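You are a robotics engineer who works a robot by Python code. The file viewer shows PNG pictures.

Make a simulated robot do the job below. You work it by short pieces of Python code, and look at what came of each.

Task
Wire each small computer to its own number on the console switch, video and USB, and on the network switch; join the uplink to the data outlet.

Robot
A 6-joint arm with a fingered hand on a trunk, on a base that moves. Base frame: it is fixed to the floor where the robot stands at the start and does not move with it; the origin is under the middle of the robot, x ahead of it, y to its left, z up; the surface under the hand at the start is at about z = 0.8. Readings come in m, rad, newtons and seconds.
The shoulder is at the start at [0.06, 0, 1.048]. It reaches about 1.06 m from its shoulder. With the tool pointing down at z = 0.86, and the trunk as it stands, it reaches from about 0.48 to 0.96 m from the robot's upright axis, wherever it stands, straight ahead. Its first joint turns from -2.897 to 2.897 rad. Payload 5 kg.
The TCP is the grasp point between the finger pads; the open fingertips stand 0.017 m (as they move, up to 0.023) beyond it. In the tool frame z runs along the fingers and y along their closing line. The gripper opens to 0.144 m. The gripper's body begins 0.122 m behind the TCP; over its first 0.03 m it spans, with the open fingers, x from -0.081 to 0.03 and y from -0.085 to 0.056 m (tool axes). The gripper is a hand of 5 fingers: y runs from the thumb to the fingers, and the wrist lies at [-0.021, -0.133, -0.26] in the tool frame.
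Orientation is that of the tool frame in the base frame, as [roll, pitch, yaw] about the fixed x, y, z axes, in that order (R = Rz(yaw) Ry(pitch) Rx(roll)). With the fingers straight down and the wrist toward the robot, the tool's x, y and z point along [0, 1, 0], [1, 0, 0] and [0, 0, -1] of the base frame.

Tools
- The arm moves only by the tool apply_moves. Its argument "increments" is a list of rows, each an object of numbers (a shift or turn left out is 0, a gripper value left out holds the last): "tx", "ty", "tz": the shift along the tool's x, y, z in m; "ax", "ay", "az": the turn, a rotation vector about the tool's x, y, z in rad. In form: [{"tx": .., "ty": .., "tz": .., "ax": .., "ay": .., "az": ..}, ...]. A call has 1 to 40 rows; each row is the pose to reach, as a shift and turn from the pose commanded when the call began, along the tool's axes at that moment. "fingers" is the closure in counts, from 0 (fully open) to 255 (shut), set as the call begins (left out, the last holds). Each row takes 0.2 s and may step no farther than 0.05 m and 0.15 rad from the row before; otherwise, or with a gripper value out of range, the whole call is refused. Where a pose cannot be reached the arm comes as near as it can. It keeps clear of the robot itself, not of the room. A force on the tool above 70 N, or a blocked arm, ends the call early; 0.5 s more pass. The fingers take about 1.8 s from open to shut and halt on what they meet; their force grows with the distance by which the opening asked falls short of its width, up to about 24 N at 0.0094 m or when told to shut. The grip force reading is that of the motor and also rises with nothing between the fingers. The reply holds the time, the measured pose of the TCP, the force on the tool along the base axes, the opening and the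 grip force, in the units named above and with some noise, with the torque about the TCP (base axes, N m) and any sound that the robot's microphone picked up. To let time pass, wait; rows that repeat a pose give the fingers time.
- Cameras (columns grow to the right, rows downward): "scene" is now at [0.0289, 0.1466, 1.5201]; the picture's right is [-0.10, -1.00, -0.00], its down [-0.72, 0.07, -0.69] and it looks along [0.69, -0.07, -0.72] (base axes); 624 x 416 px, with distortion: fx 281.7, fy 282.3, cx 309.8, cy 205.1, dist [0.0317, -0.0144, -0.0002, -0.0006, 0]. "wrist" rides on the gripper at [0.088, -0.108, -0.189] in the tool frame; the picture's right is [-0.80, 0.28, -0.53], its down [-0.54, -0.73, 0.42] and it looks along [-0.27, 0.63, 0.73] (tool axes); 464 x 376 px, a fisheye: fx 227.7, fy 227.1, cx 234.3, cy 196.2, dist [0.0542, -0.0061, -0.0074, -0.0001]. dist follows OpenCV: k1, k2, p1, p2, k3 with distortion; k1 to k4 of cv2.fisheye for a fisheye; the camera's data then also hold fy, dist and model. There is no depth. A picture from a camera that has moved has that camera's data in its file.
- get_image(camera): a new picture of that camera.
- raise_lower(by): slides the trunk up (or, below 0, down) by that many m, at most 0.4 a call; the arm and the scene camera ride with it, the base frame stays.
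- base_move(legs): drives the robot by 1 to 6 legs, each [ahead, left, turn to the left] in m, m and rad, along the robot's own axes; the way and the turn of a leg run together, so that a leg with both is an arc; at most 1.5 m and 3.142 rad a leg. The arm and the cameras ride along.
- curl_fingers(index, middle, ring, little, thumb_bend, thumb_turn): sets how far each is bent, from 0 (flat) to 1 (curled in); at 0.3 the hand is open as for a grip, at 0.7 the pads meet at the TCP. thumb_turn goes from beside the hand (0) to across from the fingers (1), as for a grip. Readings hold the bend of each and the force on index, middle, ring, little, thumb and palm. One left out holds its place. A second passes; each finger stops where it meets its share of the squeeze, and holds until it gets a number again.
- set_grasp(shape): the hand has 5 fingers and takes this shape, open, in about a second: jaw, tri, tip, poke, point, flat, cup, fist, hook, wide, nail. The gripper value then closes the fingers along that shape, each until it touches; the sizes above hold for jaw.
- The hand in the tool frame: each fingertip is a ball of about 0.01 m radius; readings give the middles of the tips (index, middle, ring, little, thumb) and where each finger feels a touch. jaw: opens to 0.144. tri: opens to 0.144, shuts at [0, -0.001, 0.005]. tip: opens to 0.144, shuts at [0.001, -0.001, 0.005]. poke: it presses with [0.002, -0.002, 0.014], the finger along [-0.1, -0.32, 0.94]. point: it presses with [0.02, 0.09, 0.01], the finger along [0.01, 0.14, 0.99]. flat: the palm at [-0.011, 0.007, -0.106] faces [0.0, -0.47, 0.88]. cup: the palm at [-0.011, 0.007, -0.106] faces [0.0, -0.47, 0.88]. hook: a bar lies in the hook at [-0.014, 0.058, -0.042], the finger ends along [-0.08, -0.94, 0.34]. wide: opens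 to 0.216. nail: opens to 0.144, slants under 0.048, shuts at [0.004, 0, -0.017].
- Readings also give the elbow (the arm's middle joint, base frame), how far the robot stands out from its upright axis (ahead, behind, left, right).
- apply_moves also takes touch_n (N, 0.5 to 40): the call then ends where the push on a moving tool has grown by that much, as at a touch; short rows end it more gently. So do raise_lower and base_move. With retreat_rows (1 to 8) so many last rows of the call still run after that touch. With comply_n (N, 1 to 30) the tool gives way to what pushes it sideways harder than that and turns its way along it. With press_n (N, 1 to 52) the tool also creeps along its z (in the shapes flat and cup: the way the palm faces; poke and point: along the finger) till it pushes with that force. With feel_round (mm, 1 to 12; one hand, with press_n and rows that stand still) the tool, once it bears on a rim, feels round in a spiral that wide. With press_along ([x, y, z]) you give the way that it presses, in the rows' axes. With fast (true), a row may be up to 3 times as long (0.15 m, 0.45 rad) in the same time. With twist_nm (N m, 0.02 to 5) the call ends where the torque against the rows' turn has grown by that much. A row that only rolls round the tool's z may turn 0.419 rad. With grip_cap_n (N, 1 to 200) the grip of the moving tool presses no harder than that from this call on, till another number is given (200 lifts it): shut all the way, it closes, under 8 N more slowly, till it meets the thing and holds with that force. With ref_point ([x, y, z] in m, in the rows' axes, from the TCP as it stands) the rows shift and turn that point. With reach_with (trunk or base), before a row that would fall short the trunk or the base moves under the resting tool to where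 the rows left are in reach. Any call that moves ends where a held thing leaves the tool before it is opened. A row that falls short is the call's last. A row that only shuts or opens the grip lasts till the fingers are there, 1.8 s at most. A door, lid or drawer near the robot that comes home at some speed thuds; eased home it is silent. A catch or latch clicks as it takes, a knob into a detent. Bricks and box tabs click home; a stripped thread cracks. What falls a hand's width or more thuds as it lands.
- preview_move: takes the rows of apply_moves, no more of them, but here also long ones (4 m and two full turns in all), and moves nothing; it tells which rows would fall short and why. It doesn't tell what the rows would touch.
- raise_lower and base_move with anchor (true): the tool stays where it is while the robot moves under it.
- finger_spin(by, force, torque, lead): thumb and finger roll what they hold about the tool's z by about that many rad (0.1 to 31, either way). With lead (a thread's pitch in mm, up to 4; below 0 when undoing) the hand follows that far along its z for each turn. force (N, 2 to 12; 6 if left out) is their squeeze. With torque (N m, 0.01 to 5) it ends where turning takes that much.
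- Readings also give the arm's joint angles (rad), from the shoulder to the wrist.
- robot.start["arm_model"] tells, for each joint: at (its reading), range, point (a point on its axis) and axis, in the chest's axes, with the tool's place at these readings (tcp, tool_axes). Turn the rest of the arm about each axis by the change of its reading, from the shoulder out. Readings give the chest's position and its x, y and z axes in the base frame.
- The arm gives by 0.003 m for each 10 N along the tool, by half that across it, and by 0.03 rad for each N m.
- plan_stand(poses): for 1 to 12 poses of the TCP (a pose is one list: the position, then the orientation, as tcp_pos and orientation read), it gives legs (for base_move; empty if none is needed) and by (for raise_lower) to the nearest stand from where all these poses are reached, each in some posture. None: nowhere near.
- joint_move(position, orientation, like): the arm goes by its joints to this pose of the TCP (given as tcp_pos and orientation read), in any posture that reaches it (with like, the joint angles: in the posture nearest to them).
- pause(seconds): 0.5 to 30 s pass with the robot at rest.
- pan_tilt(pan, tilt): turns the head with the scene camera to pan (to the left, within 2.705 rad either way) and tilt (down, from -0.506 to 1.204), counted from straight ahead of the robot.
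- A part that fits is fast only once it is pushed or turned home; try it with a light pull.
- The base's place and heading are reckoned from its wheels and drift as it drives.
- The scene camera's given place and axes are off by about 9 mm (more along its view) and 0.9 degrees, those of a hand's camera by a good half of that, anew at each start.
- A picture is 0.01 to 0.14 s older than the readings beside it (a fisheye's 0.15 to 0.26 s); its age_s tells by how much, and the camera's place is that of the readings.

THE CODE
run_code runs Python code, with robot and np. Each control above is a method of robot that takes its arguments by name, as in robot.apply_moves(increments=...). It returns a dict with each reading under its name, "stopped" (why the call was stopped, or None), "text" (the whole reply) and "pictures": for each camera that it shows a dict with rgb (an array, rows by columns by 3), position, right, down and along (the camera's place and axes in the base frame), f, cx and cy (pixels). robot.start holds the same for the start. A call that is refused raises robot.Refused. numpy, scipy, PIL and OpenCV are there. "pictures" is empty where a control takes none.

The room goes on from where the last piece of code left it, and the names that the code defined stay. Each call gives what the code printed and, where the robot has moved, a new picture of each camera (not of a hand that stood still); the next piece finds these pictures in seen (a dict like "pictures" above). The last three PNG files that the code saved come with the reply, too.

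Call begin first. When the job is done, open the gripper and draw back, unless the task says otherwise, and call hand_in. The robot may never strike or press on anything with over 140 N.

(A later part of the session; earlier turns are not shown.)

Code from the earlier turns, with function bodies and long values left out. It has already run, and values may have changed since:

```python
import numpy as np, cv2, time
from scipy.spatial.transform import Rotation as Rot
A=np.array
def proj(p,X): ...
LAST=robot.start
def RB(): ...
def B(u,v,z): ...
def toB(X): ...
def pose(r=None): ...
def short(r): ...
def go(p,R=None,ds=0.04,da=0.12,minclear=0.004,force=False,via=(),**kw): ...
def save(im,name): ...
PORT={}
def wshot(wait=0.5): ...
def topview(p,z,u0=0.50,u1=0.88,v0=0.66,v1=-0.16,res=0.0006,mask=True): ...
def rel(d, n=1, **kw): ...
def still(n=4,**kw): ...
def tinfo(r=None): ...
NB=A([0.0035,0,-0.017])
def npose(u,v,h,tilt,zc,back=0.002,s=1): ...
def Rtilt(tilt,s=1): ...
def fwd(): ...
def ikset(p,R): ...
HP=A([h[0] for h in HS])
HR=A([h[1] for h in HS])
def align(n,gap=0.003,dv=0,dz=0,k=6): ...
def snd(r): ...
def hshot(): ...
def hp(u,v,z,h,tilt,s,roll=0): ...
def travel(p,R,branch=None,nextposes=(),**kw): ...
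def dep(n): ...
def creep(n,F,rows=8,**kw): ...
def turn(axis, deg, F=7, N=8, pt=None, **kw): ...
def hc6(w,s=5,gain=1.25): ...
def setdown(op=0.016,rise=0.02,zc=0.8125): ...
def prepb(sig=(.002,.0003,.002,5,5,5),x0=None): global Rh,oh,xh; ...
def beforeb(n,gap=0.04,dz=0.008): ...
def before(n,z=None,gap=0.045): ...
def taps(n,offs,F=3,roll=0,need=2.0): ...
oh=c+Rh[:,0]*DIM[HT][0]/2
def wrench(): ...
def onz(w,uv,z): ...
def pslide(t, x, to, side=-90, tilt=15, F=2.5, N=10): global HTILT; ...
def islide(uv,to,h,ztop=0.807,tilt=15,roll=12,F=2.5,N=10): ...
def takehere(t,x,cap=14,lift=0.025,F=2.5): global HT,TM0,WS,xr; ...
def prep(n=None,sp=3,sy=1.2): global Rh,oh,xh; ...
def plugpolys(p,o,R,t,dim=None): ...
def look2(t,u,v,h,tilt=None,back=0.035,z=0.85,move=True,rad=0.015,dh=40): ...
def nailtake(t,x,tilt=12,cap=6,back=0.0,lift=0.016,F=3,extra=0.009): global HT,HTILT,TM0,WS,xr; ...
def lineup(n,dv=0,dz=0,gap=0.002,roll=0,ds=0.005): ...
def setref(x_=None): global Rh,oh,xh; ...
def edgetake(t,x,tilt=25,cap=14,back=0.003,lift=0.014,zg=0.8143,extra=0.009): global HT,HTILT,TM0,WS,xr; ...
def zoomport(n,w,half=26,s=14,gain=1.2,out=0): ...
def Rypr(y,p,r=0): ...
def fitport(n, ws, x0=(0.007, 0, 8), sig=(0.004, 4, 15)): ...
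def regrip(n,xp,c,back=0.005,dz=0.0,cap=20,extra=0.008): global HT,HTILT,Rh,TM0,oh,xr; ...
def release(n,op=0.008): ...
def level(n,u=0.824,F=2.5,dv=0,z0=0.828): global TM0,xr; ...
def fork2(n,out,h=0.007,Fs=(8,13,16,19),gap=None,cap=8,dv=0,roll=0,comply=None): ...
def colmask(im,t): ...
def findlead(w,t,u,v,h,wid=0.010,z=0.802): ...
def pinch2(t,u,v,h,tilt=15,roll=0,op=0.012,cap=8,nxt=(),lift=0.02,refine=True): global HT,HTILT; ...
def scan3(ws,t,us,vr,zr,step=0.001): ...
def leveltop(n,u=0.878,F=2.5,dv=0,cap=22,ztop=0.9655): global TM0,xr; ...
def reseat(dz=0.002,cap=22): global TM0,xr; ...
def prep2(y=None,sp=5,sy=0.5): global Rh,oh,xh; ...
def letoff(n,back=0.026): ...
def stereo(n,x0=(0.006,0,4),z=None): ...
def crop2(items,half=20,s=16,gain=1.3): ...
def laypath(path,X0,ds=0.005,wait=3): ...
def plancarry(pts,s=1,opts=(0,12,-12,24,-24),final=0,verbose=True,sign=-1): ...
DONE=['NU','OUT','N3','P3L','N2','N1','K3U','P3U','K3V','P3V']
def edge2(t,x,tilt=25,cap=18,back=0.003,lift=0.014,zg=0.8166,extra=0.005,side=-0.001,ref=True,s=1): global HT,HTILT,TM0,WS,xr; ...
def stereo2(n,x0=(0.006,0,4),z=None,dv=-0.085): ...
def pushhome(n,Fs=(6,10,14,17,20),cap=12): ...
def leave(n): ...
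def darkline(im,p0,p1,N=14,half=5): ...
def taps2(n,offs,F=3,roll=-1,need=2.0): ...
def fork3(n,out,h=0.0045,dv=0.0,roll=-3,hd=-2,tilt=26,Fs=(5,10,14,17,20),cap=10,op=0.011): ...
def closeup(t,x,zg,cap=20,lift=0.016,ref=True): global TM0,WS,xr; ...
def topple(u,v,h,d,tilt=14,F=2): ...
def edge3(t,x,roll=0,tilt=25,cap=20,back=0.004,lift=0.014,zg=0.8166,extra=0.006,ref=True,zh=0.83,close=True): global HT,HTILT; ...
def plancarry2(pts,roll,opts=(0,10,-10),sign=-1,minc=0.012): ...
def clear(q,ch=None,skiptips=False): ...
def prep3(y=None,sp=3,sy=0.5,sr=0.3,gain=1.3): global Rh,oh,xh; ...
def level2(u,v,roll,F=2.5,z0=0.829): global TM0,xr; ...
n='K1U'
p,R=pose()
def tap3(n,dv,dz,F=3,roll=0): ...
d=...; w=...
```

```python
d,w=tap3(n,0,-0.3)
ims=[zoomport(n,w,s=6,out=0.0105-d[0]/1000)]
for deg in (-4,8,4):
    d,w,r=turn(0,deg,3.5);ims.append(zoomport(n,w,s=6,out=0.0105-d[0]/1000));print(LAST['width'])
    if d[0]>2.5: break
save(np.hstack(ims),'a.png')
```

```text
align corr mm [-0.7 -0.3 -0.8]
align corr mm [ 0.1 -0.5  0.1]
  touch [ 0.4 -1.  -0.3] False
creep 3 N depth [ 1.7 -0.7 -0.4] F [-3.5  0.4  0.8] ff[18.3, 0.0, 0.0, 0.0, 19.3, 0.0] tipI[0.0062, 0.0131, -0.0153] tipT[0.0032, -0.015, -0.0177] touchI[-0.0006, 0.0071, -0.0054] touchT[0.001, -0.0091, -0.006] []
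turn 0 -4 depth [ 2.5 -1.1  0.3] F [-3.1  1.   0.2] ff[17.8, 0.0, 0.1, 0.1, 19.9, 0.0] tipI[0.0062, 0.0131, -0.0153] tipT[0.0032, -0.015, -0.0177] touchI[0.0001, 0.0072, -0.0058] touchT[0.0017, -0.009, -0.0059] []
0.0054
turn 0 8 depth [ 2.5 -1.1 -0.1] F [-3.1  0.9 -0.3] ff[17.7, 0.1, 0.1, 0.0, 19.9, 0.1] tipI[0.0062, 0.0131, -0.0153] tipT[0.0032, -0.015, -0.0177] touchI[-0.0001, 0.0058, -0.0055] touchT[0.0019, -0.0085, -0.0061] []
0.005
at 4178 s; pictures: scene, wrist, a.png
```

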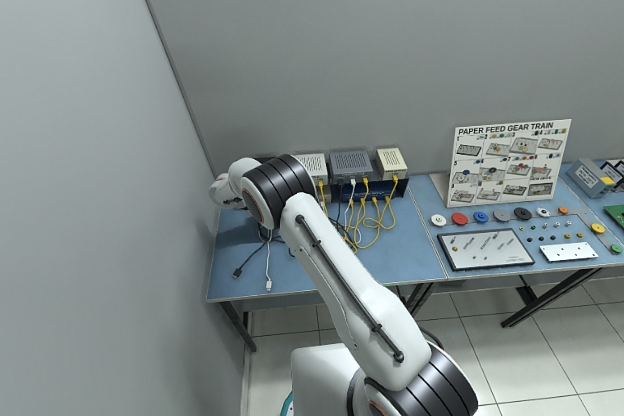

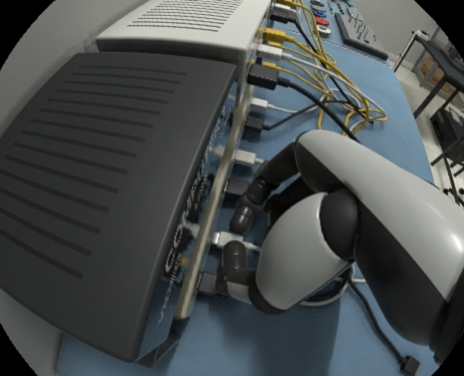

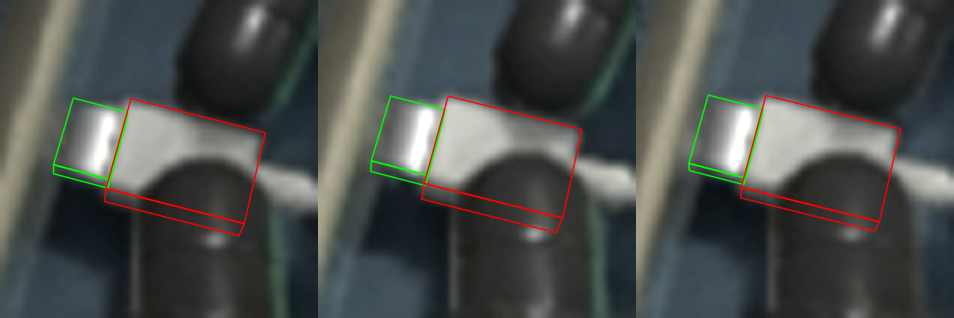

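```python
ims=[]
rel([0,0.0004,0],n=1)
for ax,deg,F in [(0,-5,4.5),(2,-3,5),(0,-3,5.5)]:
    d,w,r=turn(ax,deg,F);ims.append(zoomport(n,w,s=6,out=0.0105-d[0]/1000));print(LAST['width']);fitport(n,[w],x0=(0.007,0,0),sig=(.004,2,3))
    if d[0]>4.5: break
save(np.hstack(ims),'a.png')
```

```text
turn 0 -5 depth [ 4.  -0.9  0.5] F [-5.2  1.2  0.5] ff[18.8, 0.0, 0.0, 0.0, 20.7, 0.0] tipI[0.0034, 0.0129, -0.0151] tipT[0.0023, -0.0169, -0.0156] touchI[-0.0023, 0.0073, -0.0059] touchT[-0.0035, -0.0093, -0.0064] []
0.0043
out 7.7 yaw -0.4 pitch -0.7 [0.1 0.6 1.4] centre [0.8435 0.4233 0.82  ]
turn 2 -3 depth [ 3.6 -0.4  1.3] F [-3.4  1.4  0.6] ff[18.9, 0.1, 0.0, 0.0, 20.7, 0.0] tipI[0.0034, 0.0129, -0.0151] tipT[0.0023, -0.0169, -0.0156] touchI[-0.0018, 0.0066, -0.0057] touchT[-0.004, -0.0093, -0.006] []
0.0043
out 7.9 yaw -3.6 pitch 0.8 [0.1 0.6 1.3] centre [0.8433 0.4244 0.8194]
turn 0 -3 depth [ 5.4 -1.5  0.6] F [-5.1  0.3 -0.4] ff[18.8, 0.1, 0.0, 0.0, 20.0, 0.0] tipI[0.0032, 0.0139, -0.0154] tipT[0.0011, -0.0172, -0.0159] touchI[-0.0016, 0.0066, -0.006] touchT[-0.003, -0.0085, -0.0063] []
0.0044
out 7.1 yaw -0.4 pitch 3.6 [0.1 0.7 1.2] centre [0.8441 0.4233 0.8185]
at 4187 s; pictures: scene, wrist, a.png
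```

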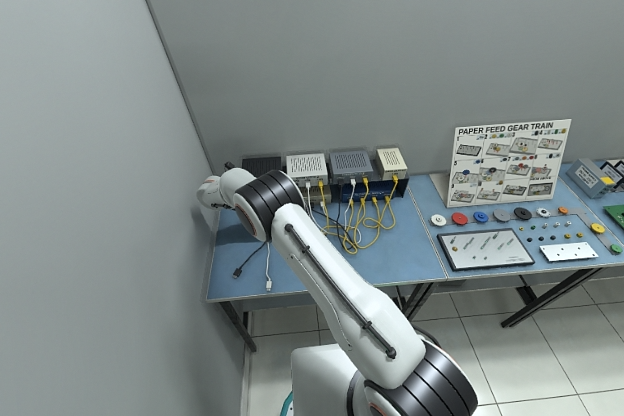

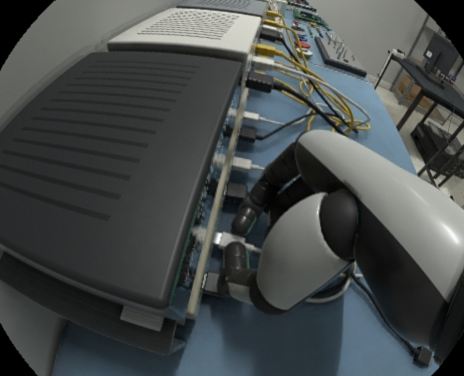

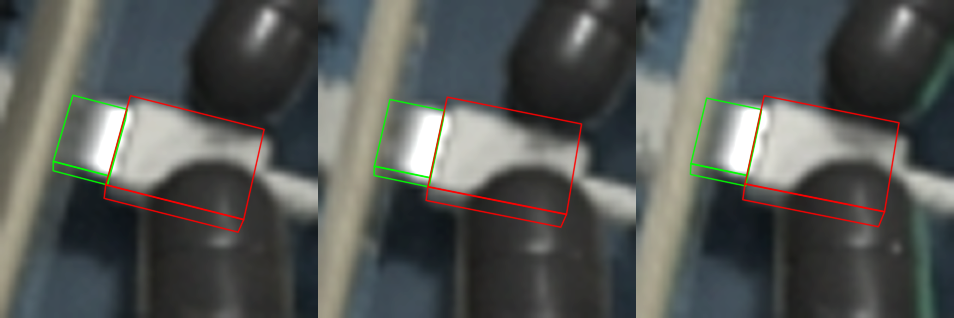

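```python
ws_=[wshot(0.3) for i in range(3)]
c=proj(ws_[0],(PORT[n]+B(-0.012,0,0))[None])[0].astype(int)
avg=np.mean([w_['rgb'].astype(float) for w_ in ws_],0)
cr=avg[c[1]-30:c[1]+30,c[0]-35:c[0]+35];cr=(255*(cr/255)**0.9).clip(0,255).astype(np.uint8)
save(cv2.resize(cr,None,fx=14,fy=14,interpolation=cv2.INTER_CUBIC),'a.png')
xp,c_,im=fitport(n,ws_,x0=(0.007,0,0),sig=(.004,4,15));save(im,'b.png');print(tinfo(),short(LAST))
p,R=pose();print(Rot.from_matrix(RB().T@R@Rtilt(25).T).as_euler('ZYX',degrees=True),toB(p+R@NB)-toB(PORT[n]))
for k in ('touch',):
    for tch in LAST['touch']:
        if tch is not None: print(toB(p+R@A(tch))-toB(PORT[n]))
```

```text
out 7.2 yaw 0.7 pitch 6.3 [0.1 0.4 0.7] centre [0.8441 0.4229 0.8175]
ff[18.9, 0.0, 0.1, 0.0, 20.2, 0.0] tipI[0.0032, 0.0139, -0.0154] tipT[0.0011, -0.0172, -0.0159] touchI[-0.0023, 0.0067, -0.0058] touchT[-0.0031, -0.0089, -0.0062] B[0.8437 0.4219 0.8145] F[-4.7  0.1  0. ] w0.0044 ff19.9 st=None 
[-7.624  -0.3872  3.9143] [-0.023  -0.0018  0.0116]
[-0.0242 -0.0075 -0.0014]
[-0.0231  0.0081 -0.0004]
at 4188 s; pictures: scene, wrist, a.png, b.png
```

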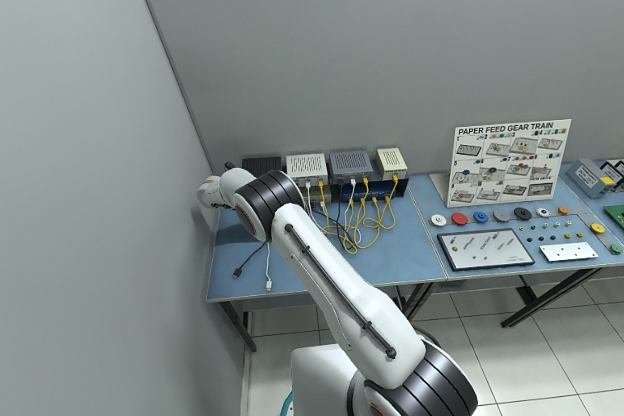

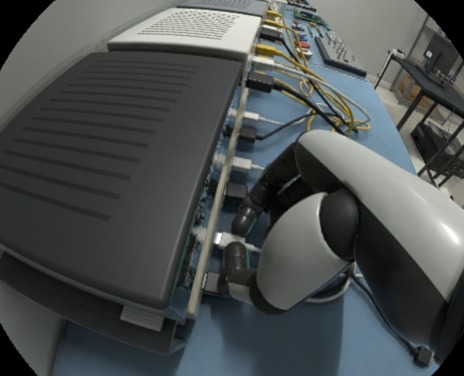

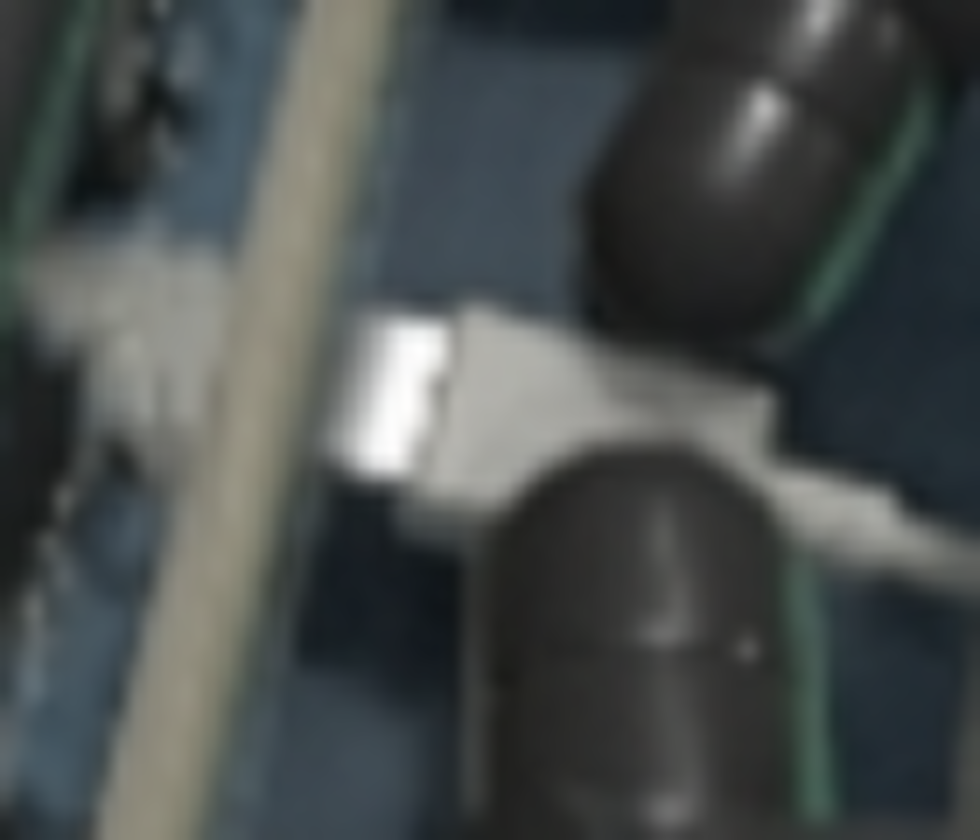

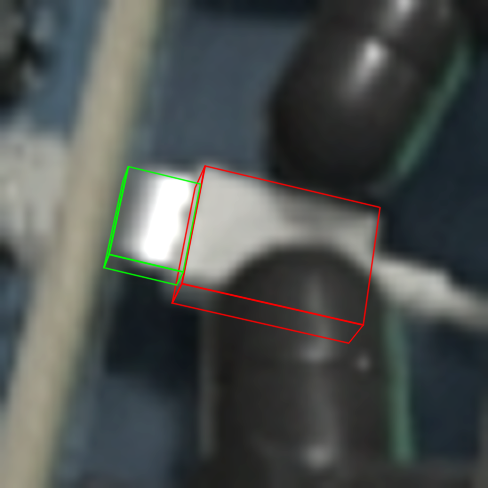

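```python
ims=[]
for ax,deg,F in [(0,3,6.5),(2,2.5,7),(0,2,7.5)]:
    d,w,r=turn(ax,deg,F);print(LAST['width']);xp,c_,im=fitport(n,[w],x0=(0.007,0,0),sig=(.004,2,3));ims.append(im)
    if xp[0]<0.0062 or LAST['width']<0.003: break
save(np.hstack(ims),'a.png')
```

```text
turn 0 3 depth [ 6. -1.  1.] F [-5.8 -0.5 -0.6] ff[19.7, 0.0, 0.1, 0.0, 19.8, 0.0] tipI[0.0032, 0.0139, -0.0154] tipT[0.0011, -0.0171, -0.0173] touchI[-0.0024, 0.006, -0.0061] touchT[-0.0033, -0.0088, -0.007] []
0.0046
out 6.9 yaw -0.7 pitch 6.0 [0.1 0.6 1.2] centre [0.8444 0.4234 0.8176]
turn 2 2.5 depth [ 6.7 -1.3 -1.5] F [-7.8  0.6  0.9] ff[19.1, 0.0, 0.0, 0.0, 20.9, 0.0] tipI[0.0037, 0.0136, -0.0151] tipT[0.0011, -0.0171, -0.0173] touchI[-0.0012, 0.0075, -0.0055] touchT[-0.0024, -0.0088, -0.0061] []
0.0046
out 6.4 yaw -0.2 pitch 3.6 [0.1 0.6 1.2] centre [0.8449 0.4232 0.8185]
turn 0 2 depth [ 7.  -1.1 -0.1] F [-8.4 -0.1 -0.1] ff[20.3, 0.1, 0.1, 0.1, 20.6, 0.0] tipI[0.0037, 0.0136, -0.0151] tipT[0.0006, -0.0168, -0.0154] touchI[-0.002, 0.0071, -0.0064] touchT[-0.0015, -0.0087, -0.0061] []
0.0045
out 6.5 yaw 0.3 pitch 4.1 [0.1 0.6 1.2] centre [0.8447 0.423  0.8183]
at 4197 s; pictures: scene, wrist, a.png
```

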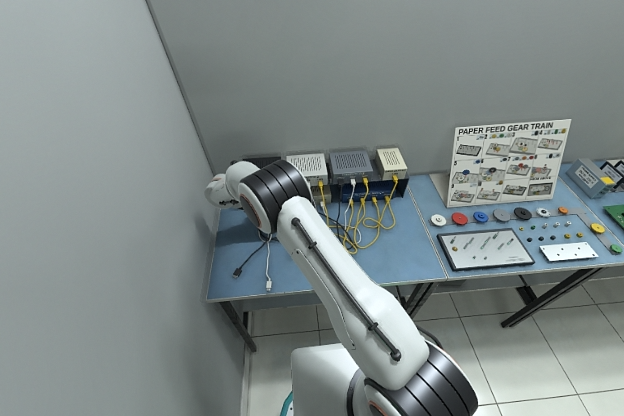

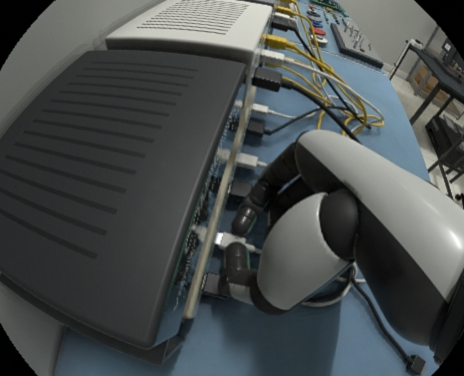

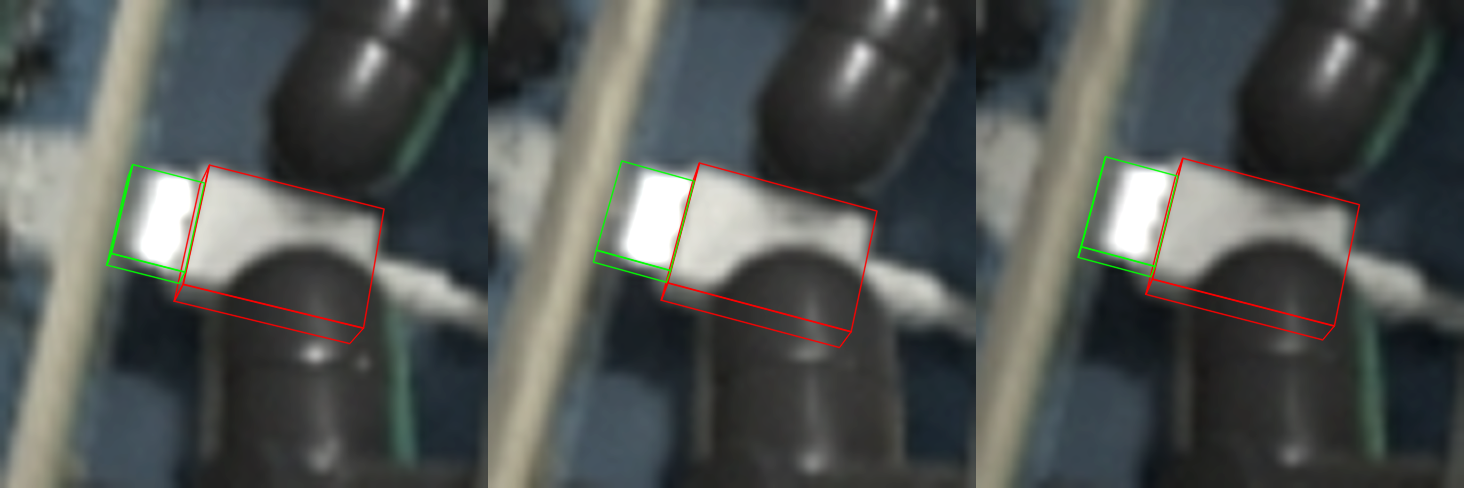

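```python
xp,c,im0=letoff(n,back=0.028)
xp,c,im,ws=stereo2(n,z=0.885,dv=-0.035,x0=(0.006,0,2));save(np.hstack([im0,im]),'a.png');print(xp,c)
```

```text
F [-2.4  0.9  0.4]
B[0.8458 0.4255 0.8179] F[ 0.8 -0.1 -0.6] w0.0158 ff0.0 st=None  ff[0.1, 0.0, 0.0, 0.1, 0.0, 0.0] tipI[0.0044, 0.0192, -0.0164] tipT[0.0028, -0.0194, -0.0173] touchINone touchTNone
out 5.9 yaw 4.2 pitch 17.3 [0.1 0.4 0.9] centre [0.8462 0.4218 0.8142]
out 6.8 yaw -2.3 pitch -2.4 [0.1 0.3 0.8] centre [0.8444 0.4239 0.8206]
out 7.0 yaw -2.3 pitch -2.5 [0.1 0.3 0.8] centre [0.8442 0.4239 0.8206]
[ 0.0068 -2.3228 -2.443 ] [0.8442 0.4239 0.8206]
at 4207 s; pictures: scene, wrist, a.png
```

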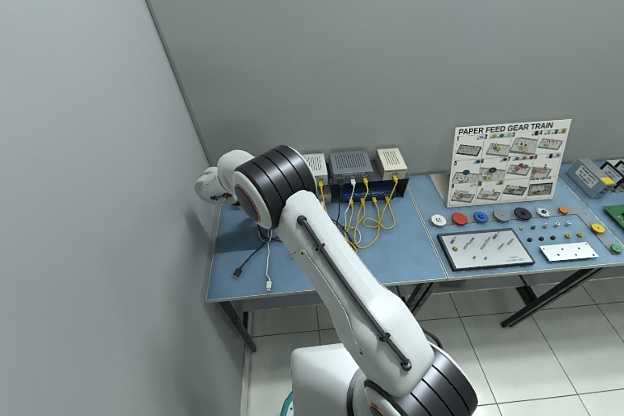

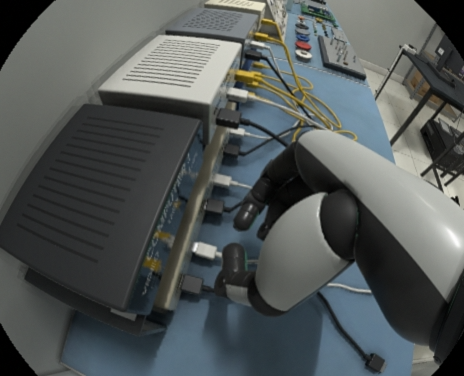

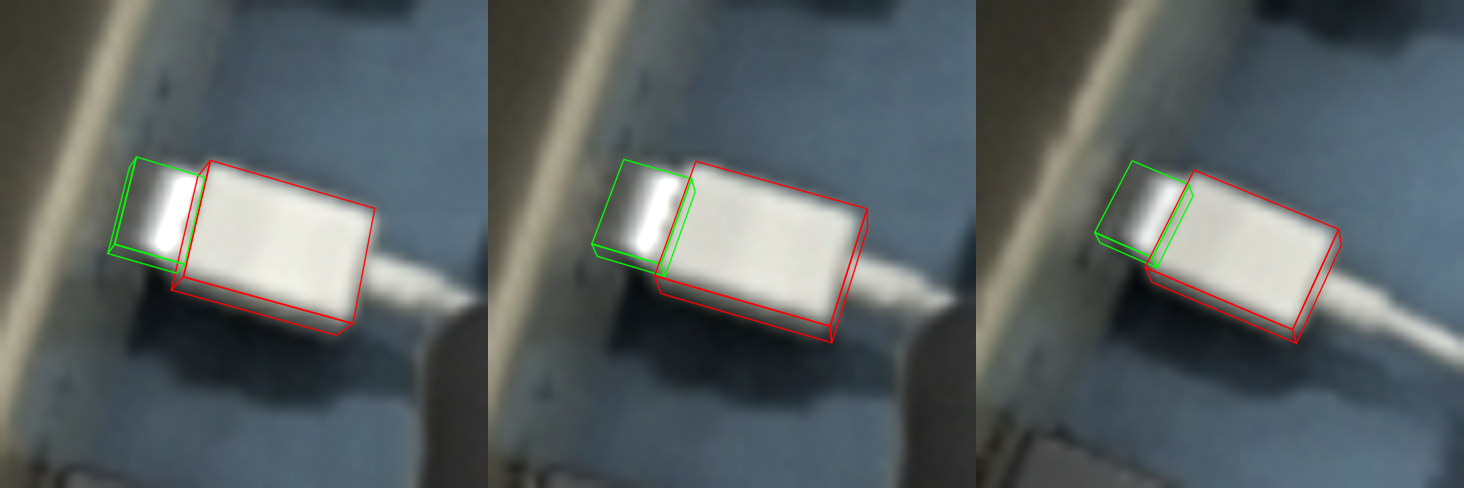

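```python
got,im=fork3(n,0.0065,h=0.005,dv=0.0005,roll=10,hd=0);save(im,'a.png');print(got,short(LAST))
```

```text
at [-0.8  1.3  4.2] B[0.8233 0.4274 0.8074] F[-0.6 -1.1  0.1] w0.0107 ff0.1 st=None 
boot B[0.8233 0.4274 0.8076] F[-0.9  0.2  0.9] w0.0000 ff10.1 st=None  ff[8.8, 0.1, 0.0, 0.1, 8.8, 0.1] tipI[0.0048, 0.0083, -0.0145] tipT[0.0032, -0.011, -0.0188] touchI[0.0047, 0.0016, -0.0065] touchT[0.0035, -0.0036, -0.0069]
5 ball-rear -19.3 dv 0.2 dz 4.0 [-3.7  0.3 -0. ] ff[9.4, 0.1, 0.0, 0.0, 9.5, 0.1] tipI[0.0048, 0.0083, -0.0145] tipT[0.0027, -0.0103, -0.0184] touchI[0.003, 0.0012, -0.0069] touchT[0.0039, -0.0046, -0.0076] []
10 ball-rear -17.7 dv -0.6 dz 2.6 [-7.   0.1 -0.1] ff[11.3, 0.1, 0.0, 0.1, 8.8, 0.0] tipI[0.0048, 0.0083, -0.0145] tipT[0.0027, -0.0103, -0.0184] touchI[0.0053, 0.0035, -0.0101] touchT[0.0019, -0.0036, -0.0084] []
14 ball-rear -17.0 dv 0.0 dz 3.5 [-12.7  -1.5   0.3] ff[17.2, 0.0, 0.1, 0.0, 8.8, 0.0] tipI[0.0049, 0.0088, -0.0161] tipT[0.0027, -0.0103, -0.0184] touchI[0.0074, 0.0048, -0.0094] touchT[0.0009, -0.0032, -0.0085] []
17 ball-rear -16.6 dv -0.4 dz 3.6 [-16.3  -1.4   0.7] ff[21.4, 0.0, 0.0, 0.0, 9.3, 0.0] tipI[0.0049, 0.0088, -0.0161] tipT[0.0031, -0.0106, -0.0188] touchI[0.0069, 0.0039, -0.0082] touchT[0.003, -0.0041, -0.0078] []
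20 ball-rear -16.0 dv -0.1 dz 3.3 [-19.2  -2.    0.8] ff[24.6, 0.0, 0.0, 0.1, 10.0, 0.0] tipI[0.0049, 0.0088, -0.0161] tipT[0.0031, -0.0106, -0.0188] touchI[0.0069, 0.0036, -0.0095] touchT[0.0036, -0.0042, -0.0085] []
False B[0.8282 0.4259 0.8064] F[-20.5  -1.9   1.1] w0.0000 ff10.0 st=None
at 4226 s; pictures: scene, wrist, a.png
```

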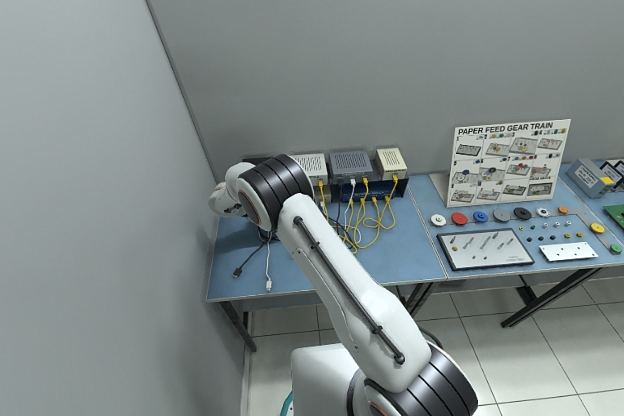

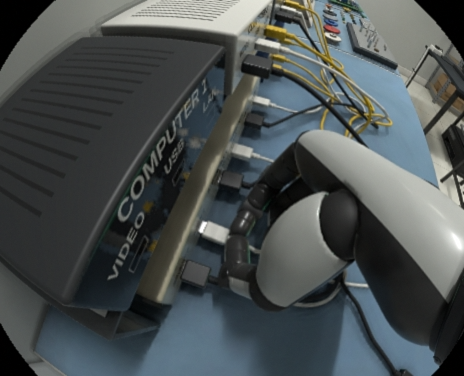

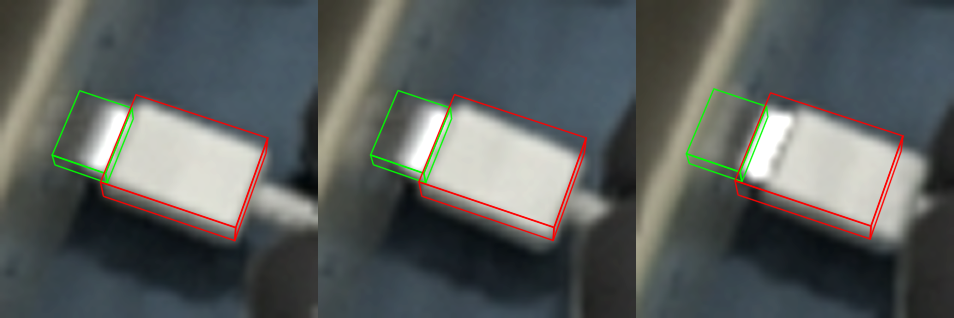

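```python
r=still(6,press_n=4,press_along=fwd(),grip_cap_n=10);print(short(r),tinfo())
b=toB(PORT[n]);X=toB(pose()[0]+pose()[1]@NB);print((X-b)*1000)
xp,c,im0=fitport(n,[wshot(0.3)],x0=(0.005,0,0),sig=(.004,3,4))
rel([0,-0.0008,0.0055-(X[2]-b[2])],n=3);r=still(4);X=toB(pose()[0]+pose()[1]@NB);print((X-b)*1000,np.round(toB(A(r['mean force'])),1),tinfo())
xp,c,im1=fitport(n,[wshot(0.3)],x0=(0.005,0,0),sig=(.004,3,4));save(np.hstack([im0,im1]),'a.png')
```

```text
B[0.8281 0.4259 0.8076] F[-2.4 -1.9 -0.2] w0.0000 ff10.1 st=None  ff[12.6, 0.0, 0.0, 0.0, 8.5, 0.0] tipI[0.0044, 0.008, -0.0154] tipT[0.0031, -0.0106, -0.0188] touchI[0.0054, 0.0037, -0.0092] touchT[0.0021, -0.0037, -0.0073]
[-38.6358  -0.1338   4.456 ]
out 4.3 yaw 0.5 pitch 14.7 [0.1 0.4 1. ] centre [0.8475 0.423  0.8154]
[-38.6761  -0.057    4.7491] [-2.6 -0.9  0.1] ff[12.5, 0.0, 0.0, 0.0, 8.6, 0.1] tipI[0.0044, 0.008, -0.0154] tipT[0.0031, -0.0106, -0.0188] touchI[0.0061, 0.0043, -0.0086] touchT[0.0019, -0.0044, -0.008]
out 4.1 yaw -0.1 pitch 12.4 [0.1 0.4 1.2] centre [0.8475 0.4232 0.8161]
at 4230 s; pictures: scene, wrist, a.png
```

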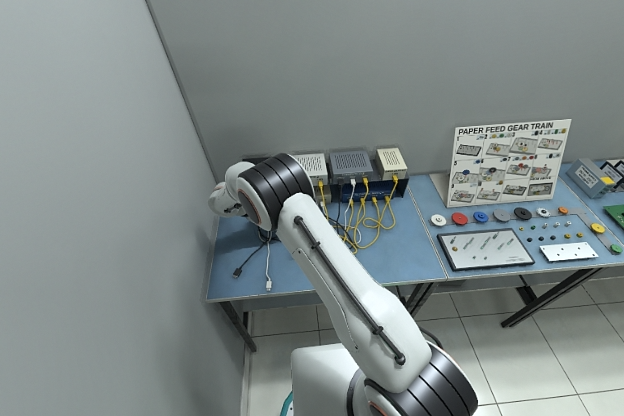

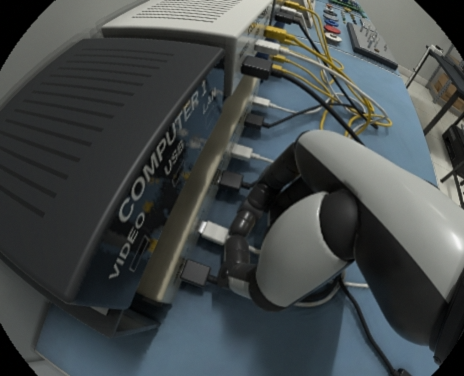

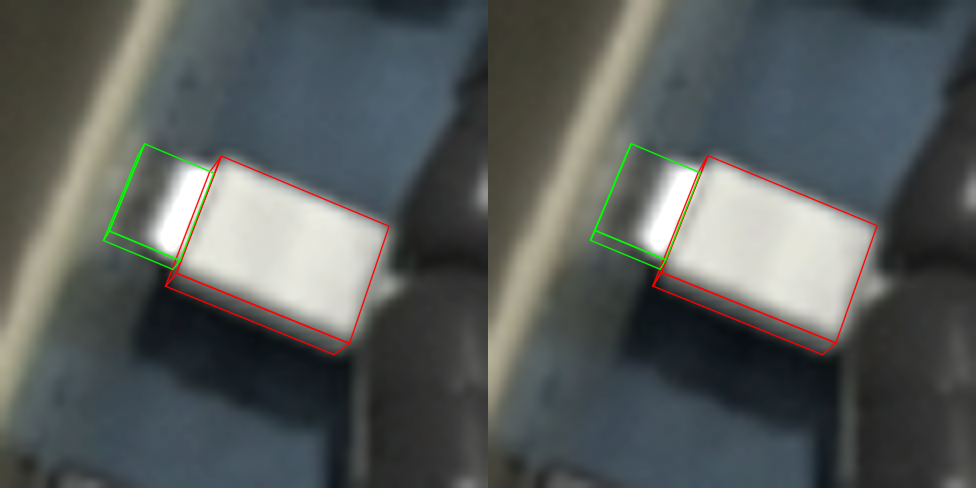

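```python
ims=[]
for k in range(3):
    rel([0,-0.0002,0.0015],n=3);r=still(5,press_n=4,press_along=fwd());p,R=pose();X=toB(p+R@NB);print(np.round((X-b)*1000,1),np.round(toB(A(r.get('mean force',r['force']))),1),tinfo(),snd(r))
    print('  touch',[np.round((toB(p+R@A(t_))-b)*1000,1) for t_ in LAST['touch'] if t_ is not None])
    xp,c,im1=fitport(n,[wshot(0.3)],x0=(0.004,0,4),sig=(.004,1.5,6));ims.append(im1)
    if xp[2]<2: break
save(np.hstack(ims),'a.png')
```

```text
[-37.5   0.5   6.2] [-4.4 -0.4 -0.4] ff[12.2, 0.1, 0.0, 0.0, 8.8, 0.1] tipI[0.0044, 0.008, -0.0154] tipT[0.0031, -0.0106, -0.0188] touchI[0.005, 0.0028, -0.0088] touchT[0.0018, -0.0033, -0.0082] []
  touch [array([-32.6,  -1.1,  -1. ]), array([-35.3,   5.2,  -1.8])]
out 3.9 yaw 0.3 pitch 15.8 [0.1 0.4 1. ] centre [0.8479 0.423  0.8152]
[-39.4  -1.    8.4] [-4.   0.1 -0.5] ff[10.8, 0.1, 0.1, 0.0, 8.7, 0.0] tipI[0.0044, 0.008, -0.0154] tipT[0.0031, -0.0106, -0.0188] touchI[0.0033, 0.0022, -0.008] touchT[0.002, -0.004, -0.0079] []
  touch [array([-35.7,  -1.7,  -0.1]), array([-36.8,   4.5,   0.3])]
out 4.9 yaw 1.0 pitch 12.7 [0.1 0.4 1. ] centre [0.8467 0.4228 0.8158]
[-39.7  -1.2  11.2] [-3.8  0.1 -0.8] ff[10.9, 0.0, 0.0, 0.1, 8.7, 0.1] tipI[0.0044, 0.008, -0.0154] tipT[0.0031, -0.0106, -0.0188] touchI[0.0037, 0.0025, -0.0077] touchT[0.0019, -0.0039, -0.0083] []
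  touch [array([-35.5,  -2.2,   2.6]), array([-37.4,   4.2,   3.4])]
out 4.8 yaw 0.2 pitch 5.8 [0.1 0.4 1.3] centre [0.8465 0.4231 0.8179]
at 4237 s; pictures: scene, wrist, a.png
```

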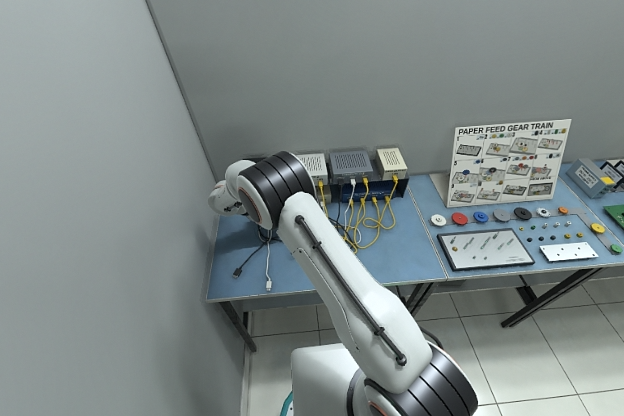

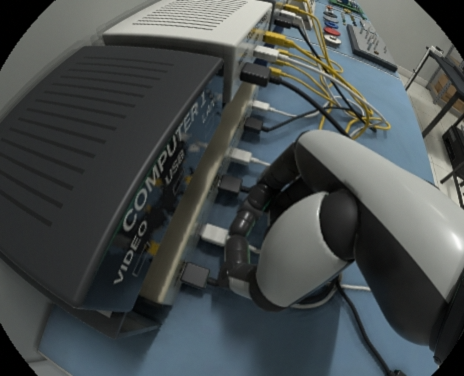

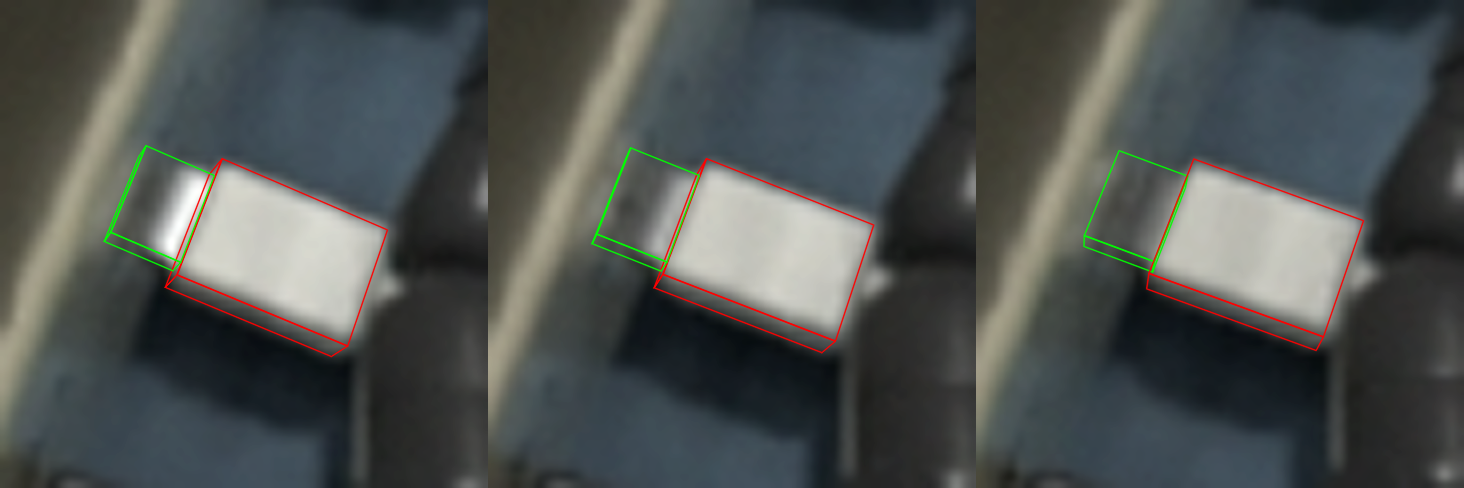

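```python
def boot(n,k=4):
    v=[]
    for i in range(k):
        r=still(1);p,R=pose();ts=[toB(p+R@A(t_)) for t_ in LAST['touch'] if t_ is not None]
        if len(ts)>=2: v.append((ts[0]+ts[-1])/2-toB(PORT[n]))
    return np.mean(v,0)
e=boot(n);print(np.round(e*1000,1))
rel([0,-e[1],-e[2]+0.0003],n=3);e=boot(n);print(np.round(e*1000,1),short(LAST))
got,im=pushhome(n,Fs=(8,12,15),cap=10);save(im,'a.png');print(np.round(boot(n,2)*1000,1))
```

```text
[-36.6   1.4   2.9]
[-35.7   0.1   0.2] B[0.8276 0.4237 0.8114] F[-3.9  0.4  1. ] w0.0000 ff10.3 st=None 
8 ball-rear -16.5 dv -2.7 dz 8.1 [-7.   0.2  0.9] ff[17.7, 0.1, 0.0, 0.0, 9.3, 0.0] tipI[0.0044, 0.008, -0.0154] tipT[0.0031, -0.0106, -0.0188] touchI[0.0048, 0.0019, -0.0073] touchT[0.0022, -0.0035, -0.0078] []
12 ball-rear -16.3 dv -1.4 dz 8.4 [-10.9  -0.3   1.2] ff[20.5, 0.0, 0.0, 0.1, 9.5, 0.0] tipI[0.0044, 0.008, -0.0154] tipT[0.0031, -0.0106, -0.0188] touchI[0.0044, 0.0017, -0.0069] touchT[0.0017, -0.0041, -0.0084] []
15 ball-rear -10.7 dv -1.8 dz 7.6 [-11.4  -0.8   0.7] ff[22.3, 0.1, 0.0, 0.0, 9.3, 0.0] tipI[0.0044, 0.008, -0.0154] tipT[0.0031, -0.0106, -0.0188] touchI[0.0056, 0.0023, -0.0068] touchT[0.0017, -0.004, -0.0083] ['heard: snap']
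[-28.5   0.7  -0.6]
at 4247 s; pictures: scene, wrist, a.png
```

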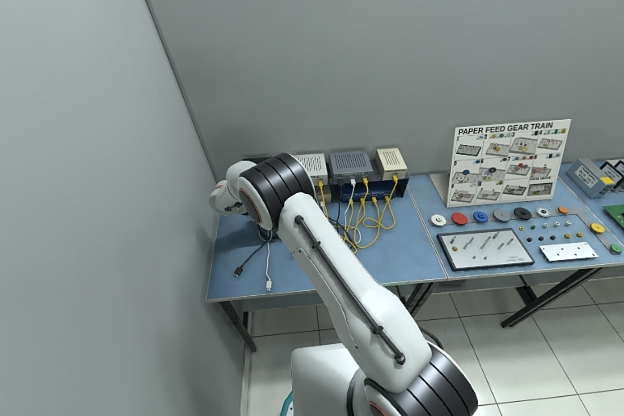

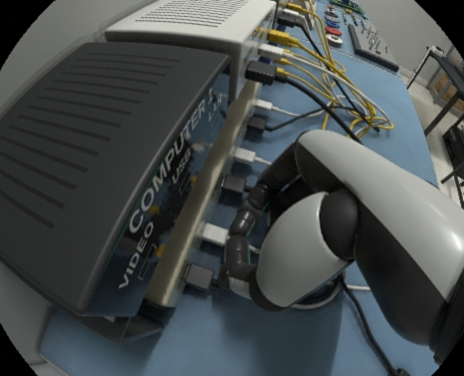

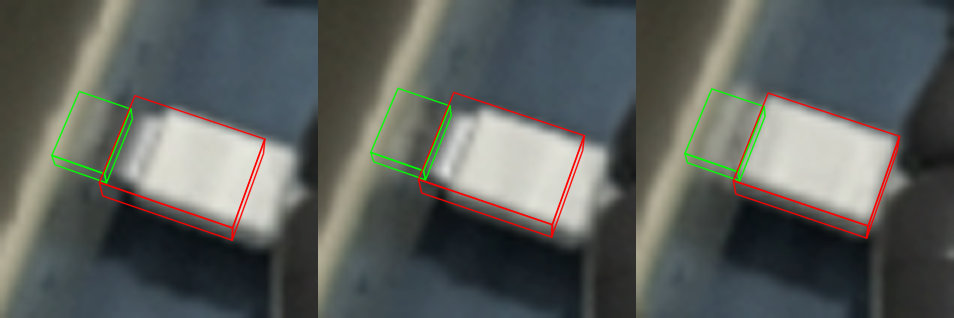

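```python
im=leave(n);DONE.append('K1U')
rel([-0.03,-0.01,0.06],n=4)
go(*npose(0.72,0.40,0,25,0.98,back=0))
w1=wshot()
travel(*npose(0.66,0.05,20,25,1.02,back=0),branch=-1)
h=hshot();save(im,'c.png');save(topview(h,0.805,v1=0.1,res=0.0005),'a.png');save(topview(w1,0.805,v1=0.1,res=0.0005),'b.png');print(short(LAST))
```

```text
ball-rear -10.6 []
out 2.2 yaw 0.0 pitch -5.7 [0.2 0.4 1.3] centre [0.8491 0.4231 0.8212]
B[0.6639 0.0506 1.0022] F[ 0.4 -0.4  0.1] w0.0142 ff0.1 st=None
at 4259 s; pictures: scene, wrist, c.png, a.png, b.png
```

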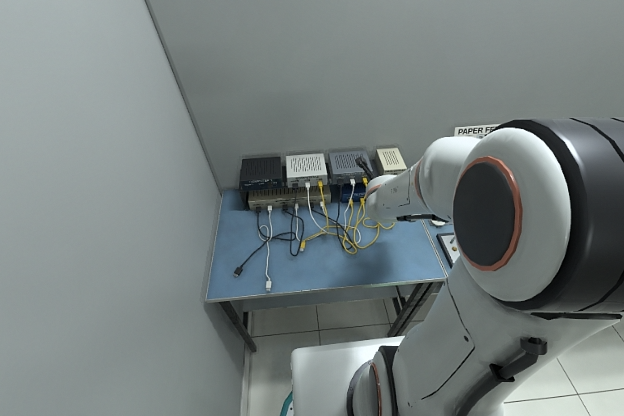

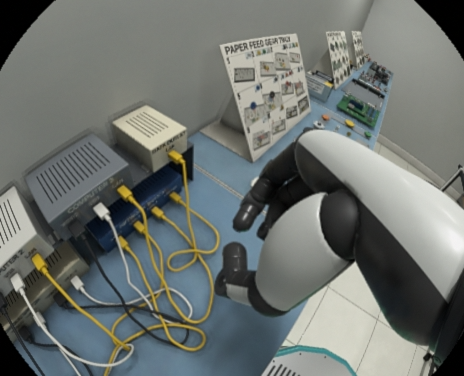

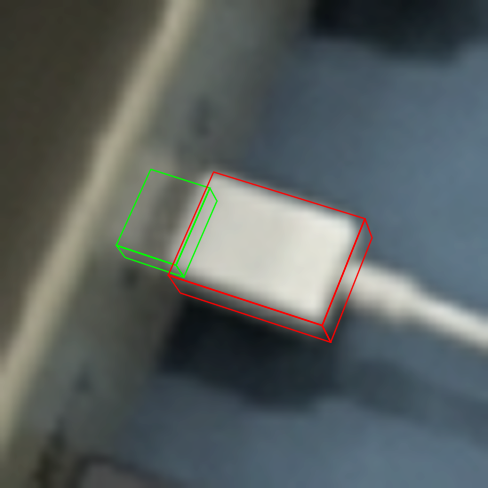

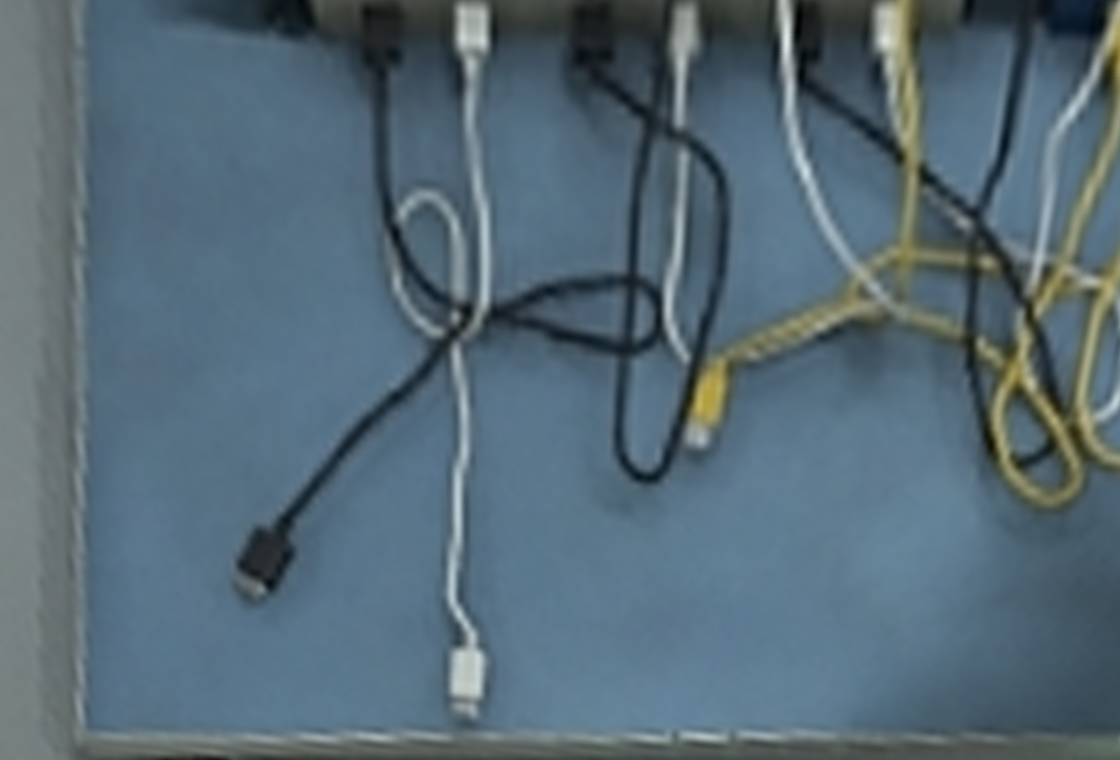

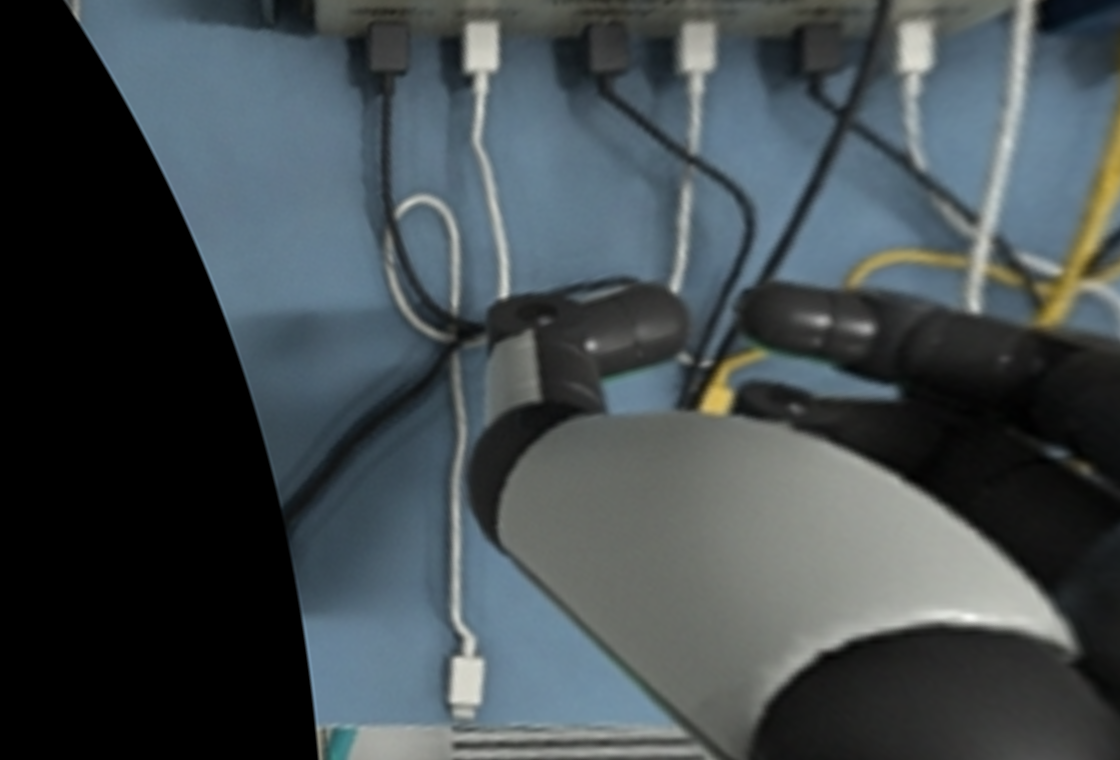

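```python
n='P1V';t='V';b=toB(PORT[n]);print(b)
for roll in (10,11,12,14):
  for hd in (-3,0,3):
    p,R=hp(0.835,b[1],b[2]+0.011,hd,25,1,roll)
    print(roll,hd,[(np.round(q[[4,5,6]],2).tolist(),round(clear(q,skiptips=True)[0],4),clear(q,skiptips=True)[1]) for q in ikset(p,R)])
for roll in (0,11,12):
    p,R=hp(0.601,0.527,0.8162,150,25,1,roll)
    print(roll,[(np.round(q[[4,5,6]],2).tolist(),clear(q,skiptips=True)) for q in ikset(p,R)])
print(HP,HR)
```

```text
[0.8625 0.482  0.932 ]
10 -3 [([-1.07, 1.39, 2.39], -0.0042, 'lwall')]
10 0 [([2.83, -1.33, -0.01], 0.0022, 'lwall'), ([-1.06, 1.33, 2.38], 0.0023, 'lwall')]
10 3 [([2.79, -1.28, -0.05], 0.0089, 'lwall'), ([-1.06, 1.28, 2.37], 0.0089, 'lwall')]
11 -3 [([-1.05, 1.37, 2.4], -0.0001, 'lwall')]
11 0 [([2.83, -1.31, -0.02], 0.0062, 'lwall'), ([-1.05, 1.31, 2.39], 0.0063, 'lwall')]
11 3 [([2.79, -1.26, -0.06], 0.0129, 'lwall'), ([-1.05, 1.26, 2.38], 0.013, 'lwall')]
12 -3 [([-1.03, 1.34, 2.41], 0.0039, 'lwall')]
12 0 [([2.83, -1.29, -0.02], 0.0103, 'lwall'), ([-1.03, 1.29, 2.4], 0.0103, 'lwall')]
12 3 [([2.79, -1.24, -0.07], 0.0169, 'lwall'), ([-1.03, 1.24, 2.39], 0.017, 'lwall')]
14 -3 [([-1.0, 1.3, 2.42], 0.0121, 'lwall')]
14 0 [([2.83, -1.24, -0.04], 0.0185, 'lwall'), ([-1.0, 1.24, 2.41], 0.0185, 'lwall')]
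14 3 [([2.8, -1.19, -0.09], 0.0251, 'lwall'), ([-1.0, 1.19, 2.4], 0.0252, 'lwall')]
0 [([-1.46, -0.81, 1.52], (0.03350420077965601, 'table', 1)), ([1.26, 0.81, -2.05], (0.03350391167376467, 'table', 1))]
11 [([-1.84, -0.75, 1.95], (0.03123723377469524, 'table', 0)), ([0.92, 0.75, -1.58], (0.03123695773174874, 'table', 0))]
12 [([-1.87, -0.75, 1.99], (0.030244170662309902, 'table', 0)), ([0.88, 0.75, -1.54], (0.030244163588160636, 'table', 0))]
[[ 0.0035  0.     -0.017 ]
 [ 0.0035  0.022  -0.017 ]
 [ 0.003  -0.024  -0.018 ]
 [ 0.003   0.045  -0.03  ]
 [ 0.003  -0.055  -0.018 ]
 [ 0.005   0.05   -0.06  ]
 [ 0.005  -0.06   -0.06  ]
 [ 0.005   0.035  -0.09  ]
 [-0.06    0.025  -0.1   ]
 [ 0.005  -0.06   -0.09  ]
 [-0.055  -0.01   -0.14  ]
 [ 0.     -0.01   -0.14  ]
 [-0.02   -0.06   -0.17  ]
 [ 0.088  -0.108  -0.189 ]] [0.011 0.01  0.01  0.011 0.011 0.014 0.022 0.02  0.022 0.025 0.03  0.034 0.05  0.03 ]
at 4259 s; pictures: none, as the robot has not moved
```

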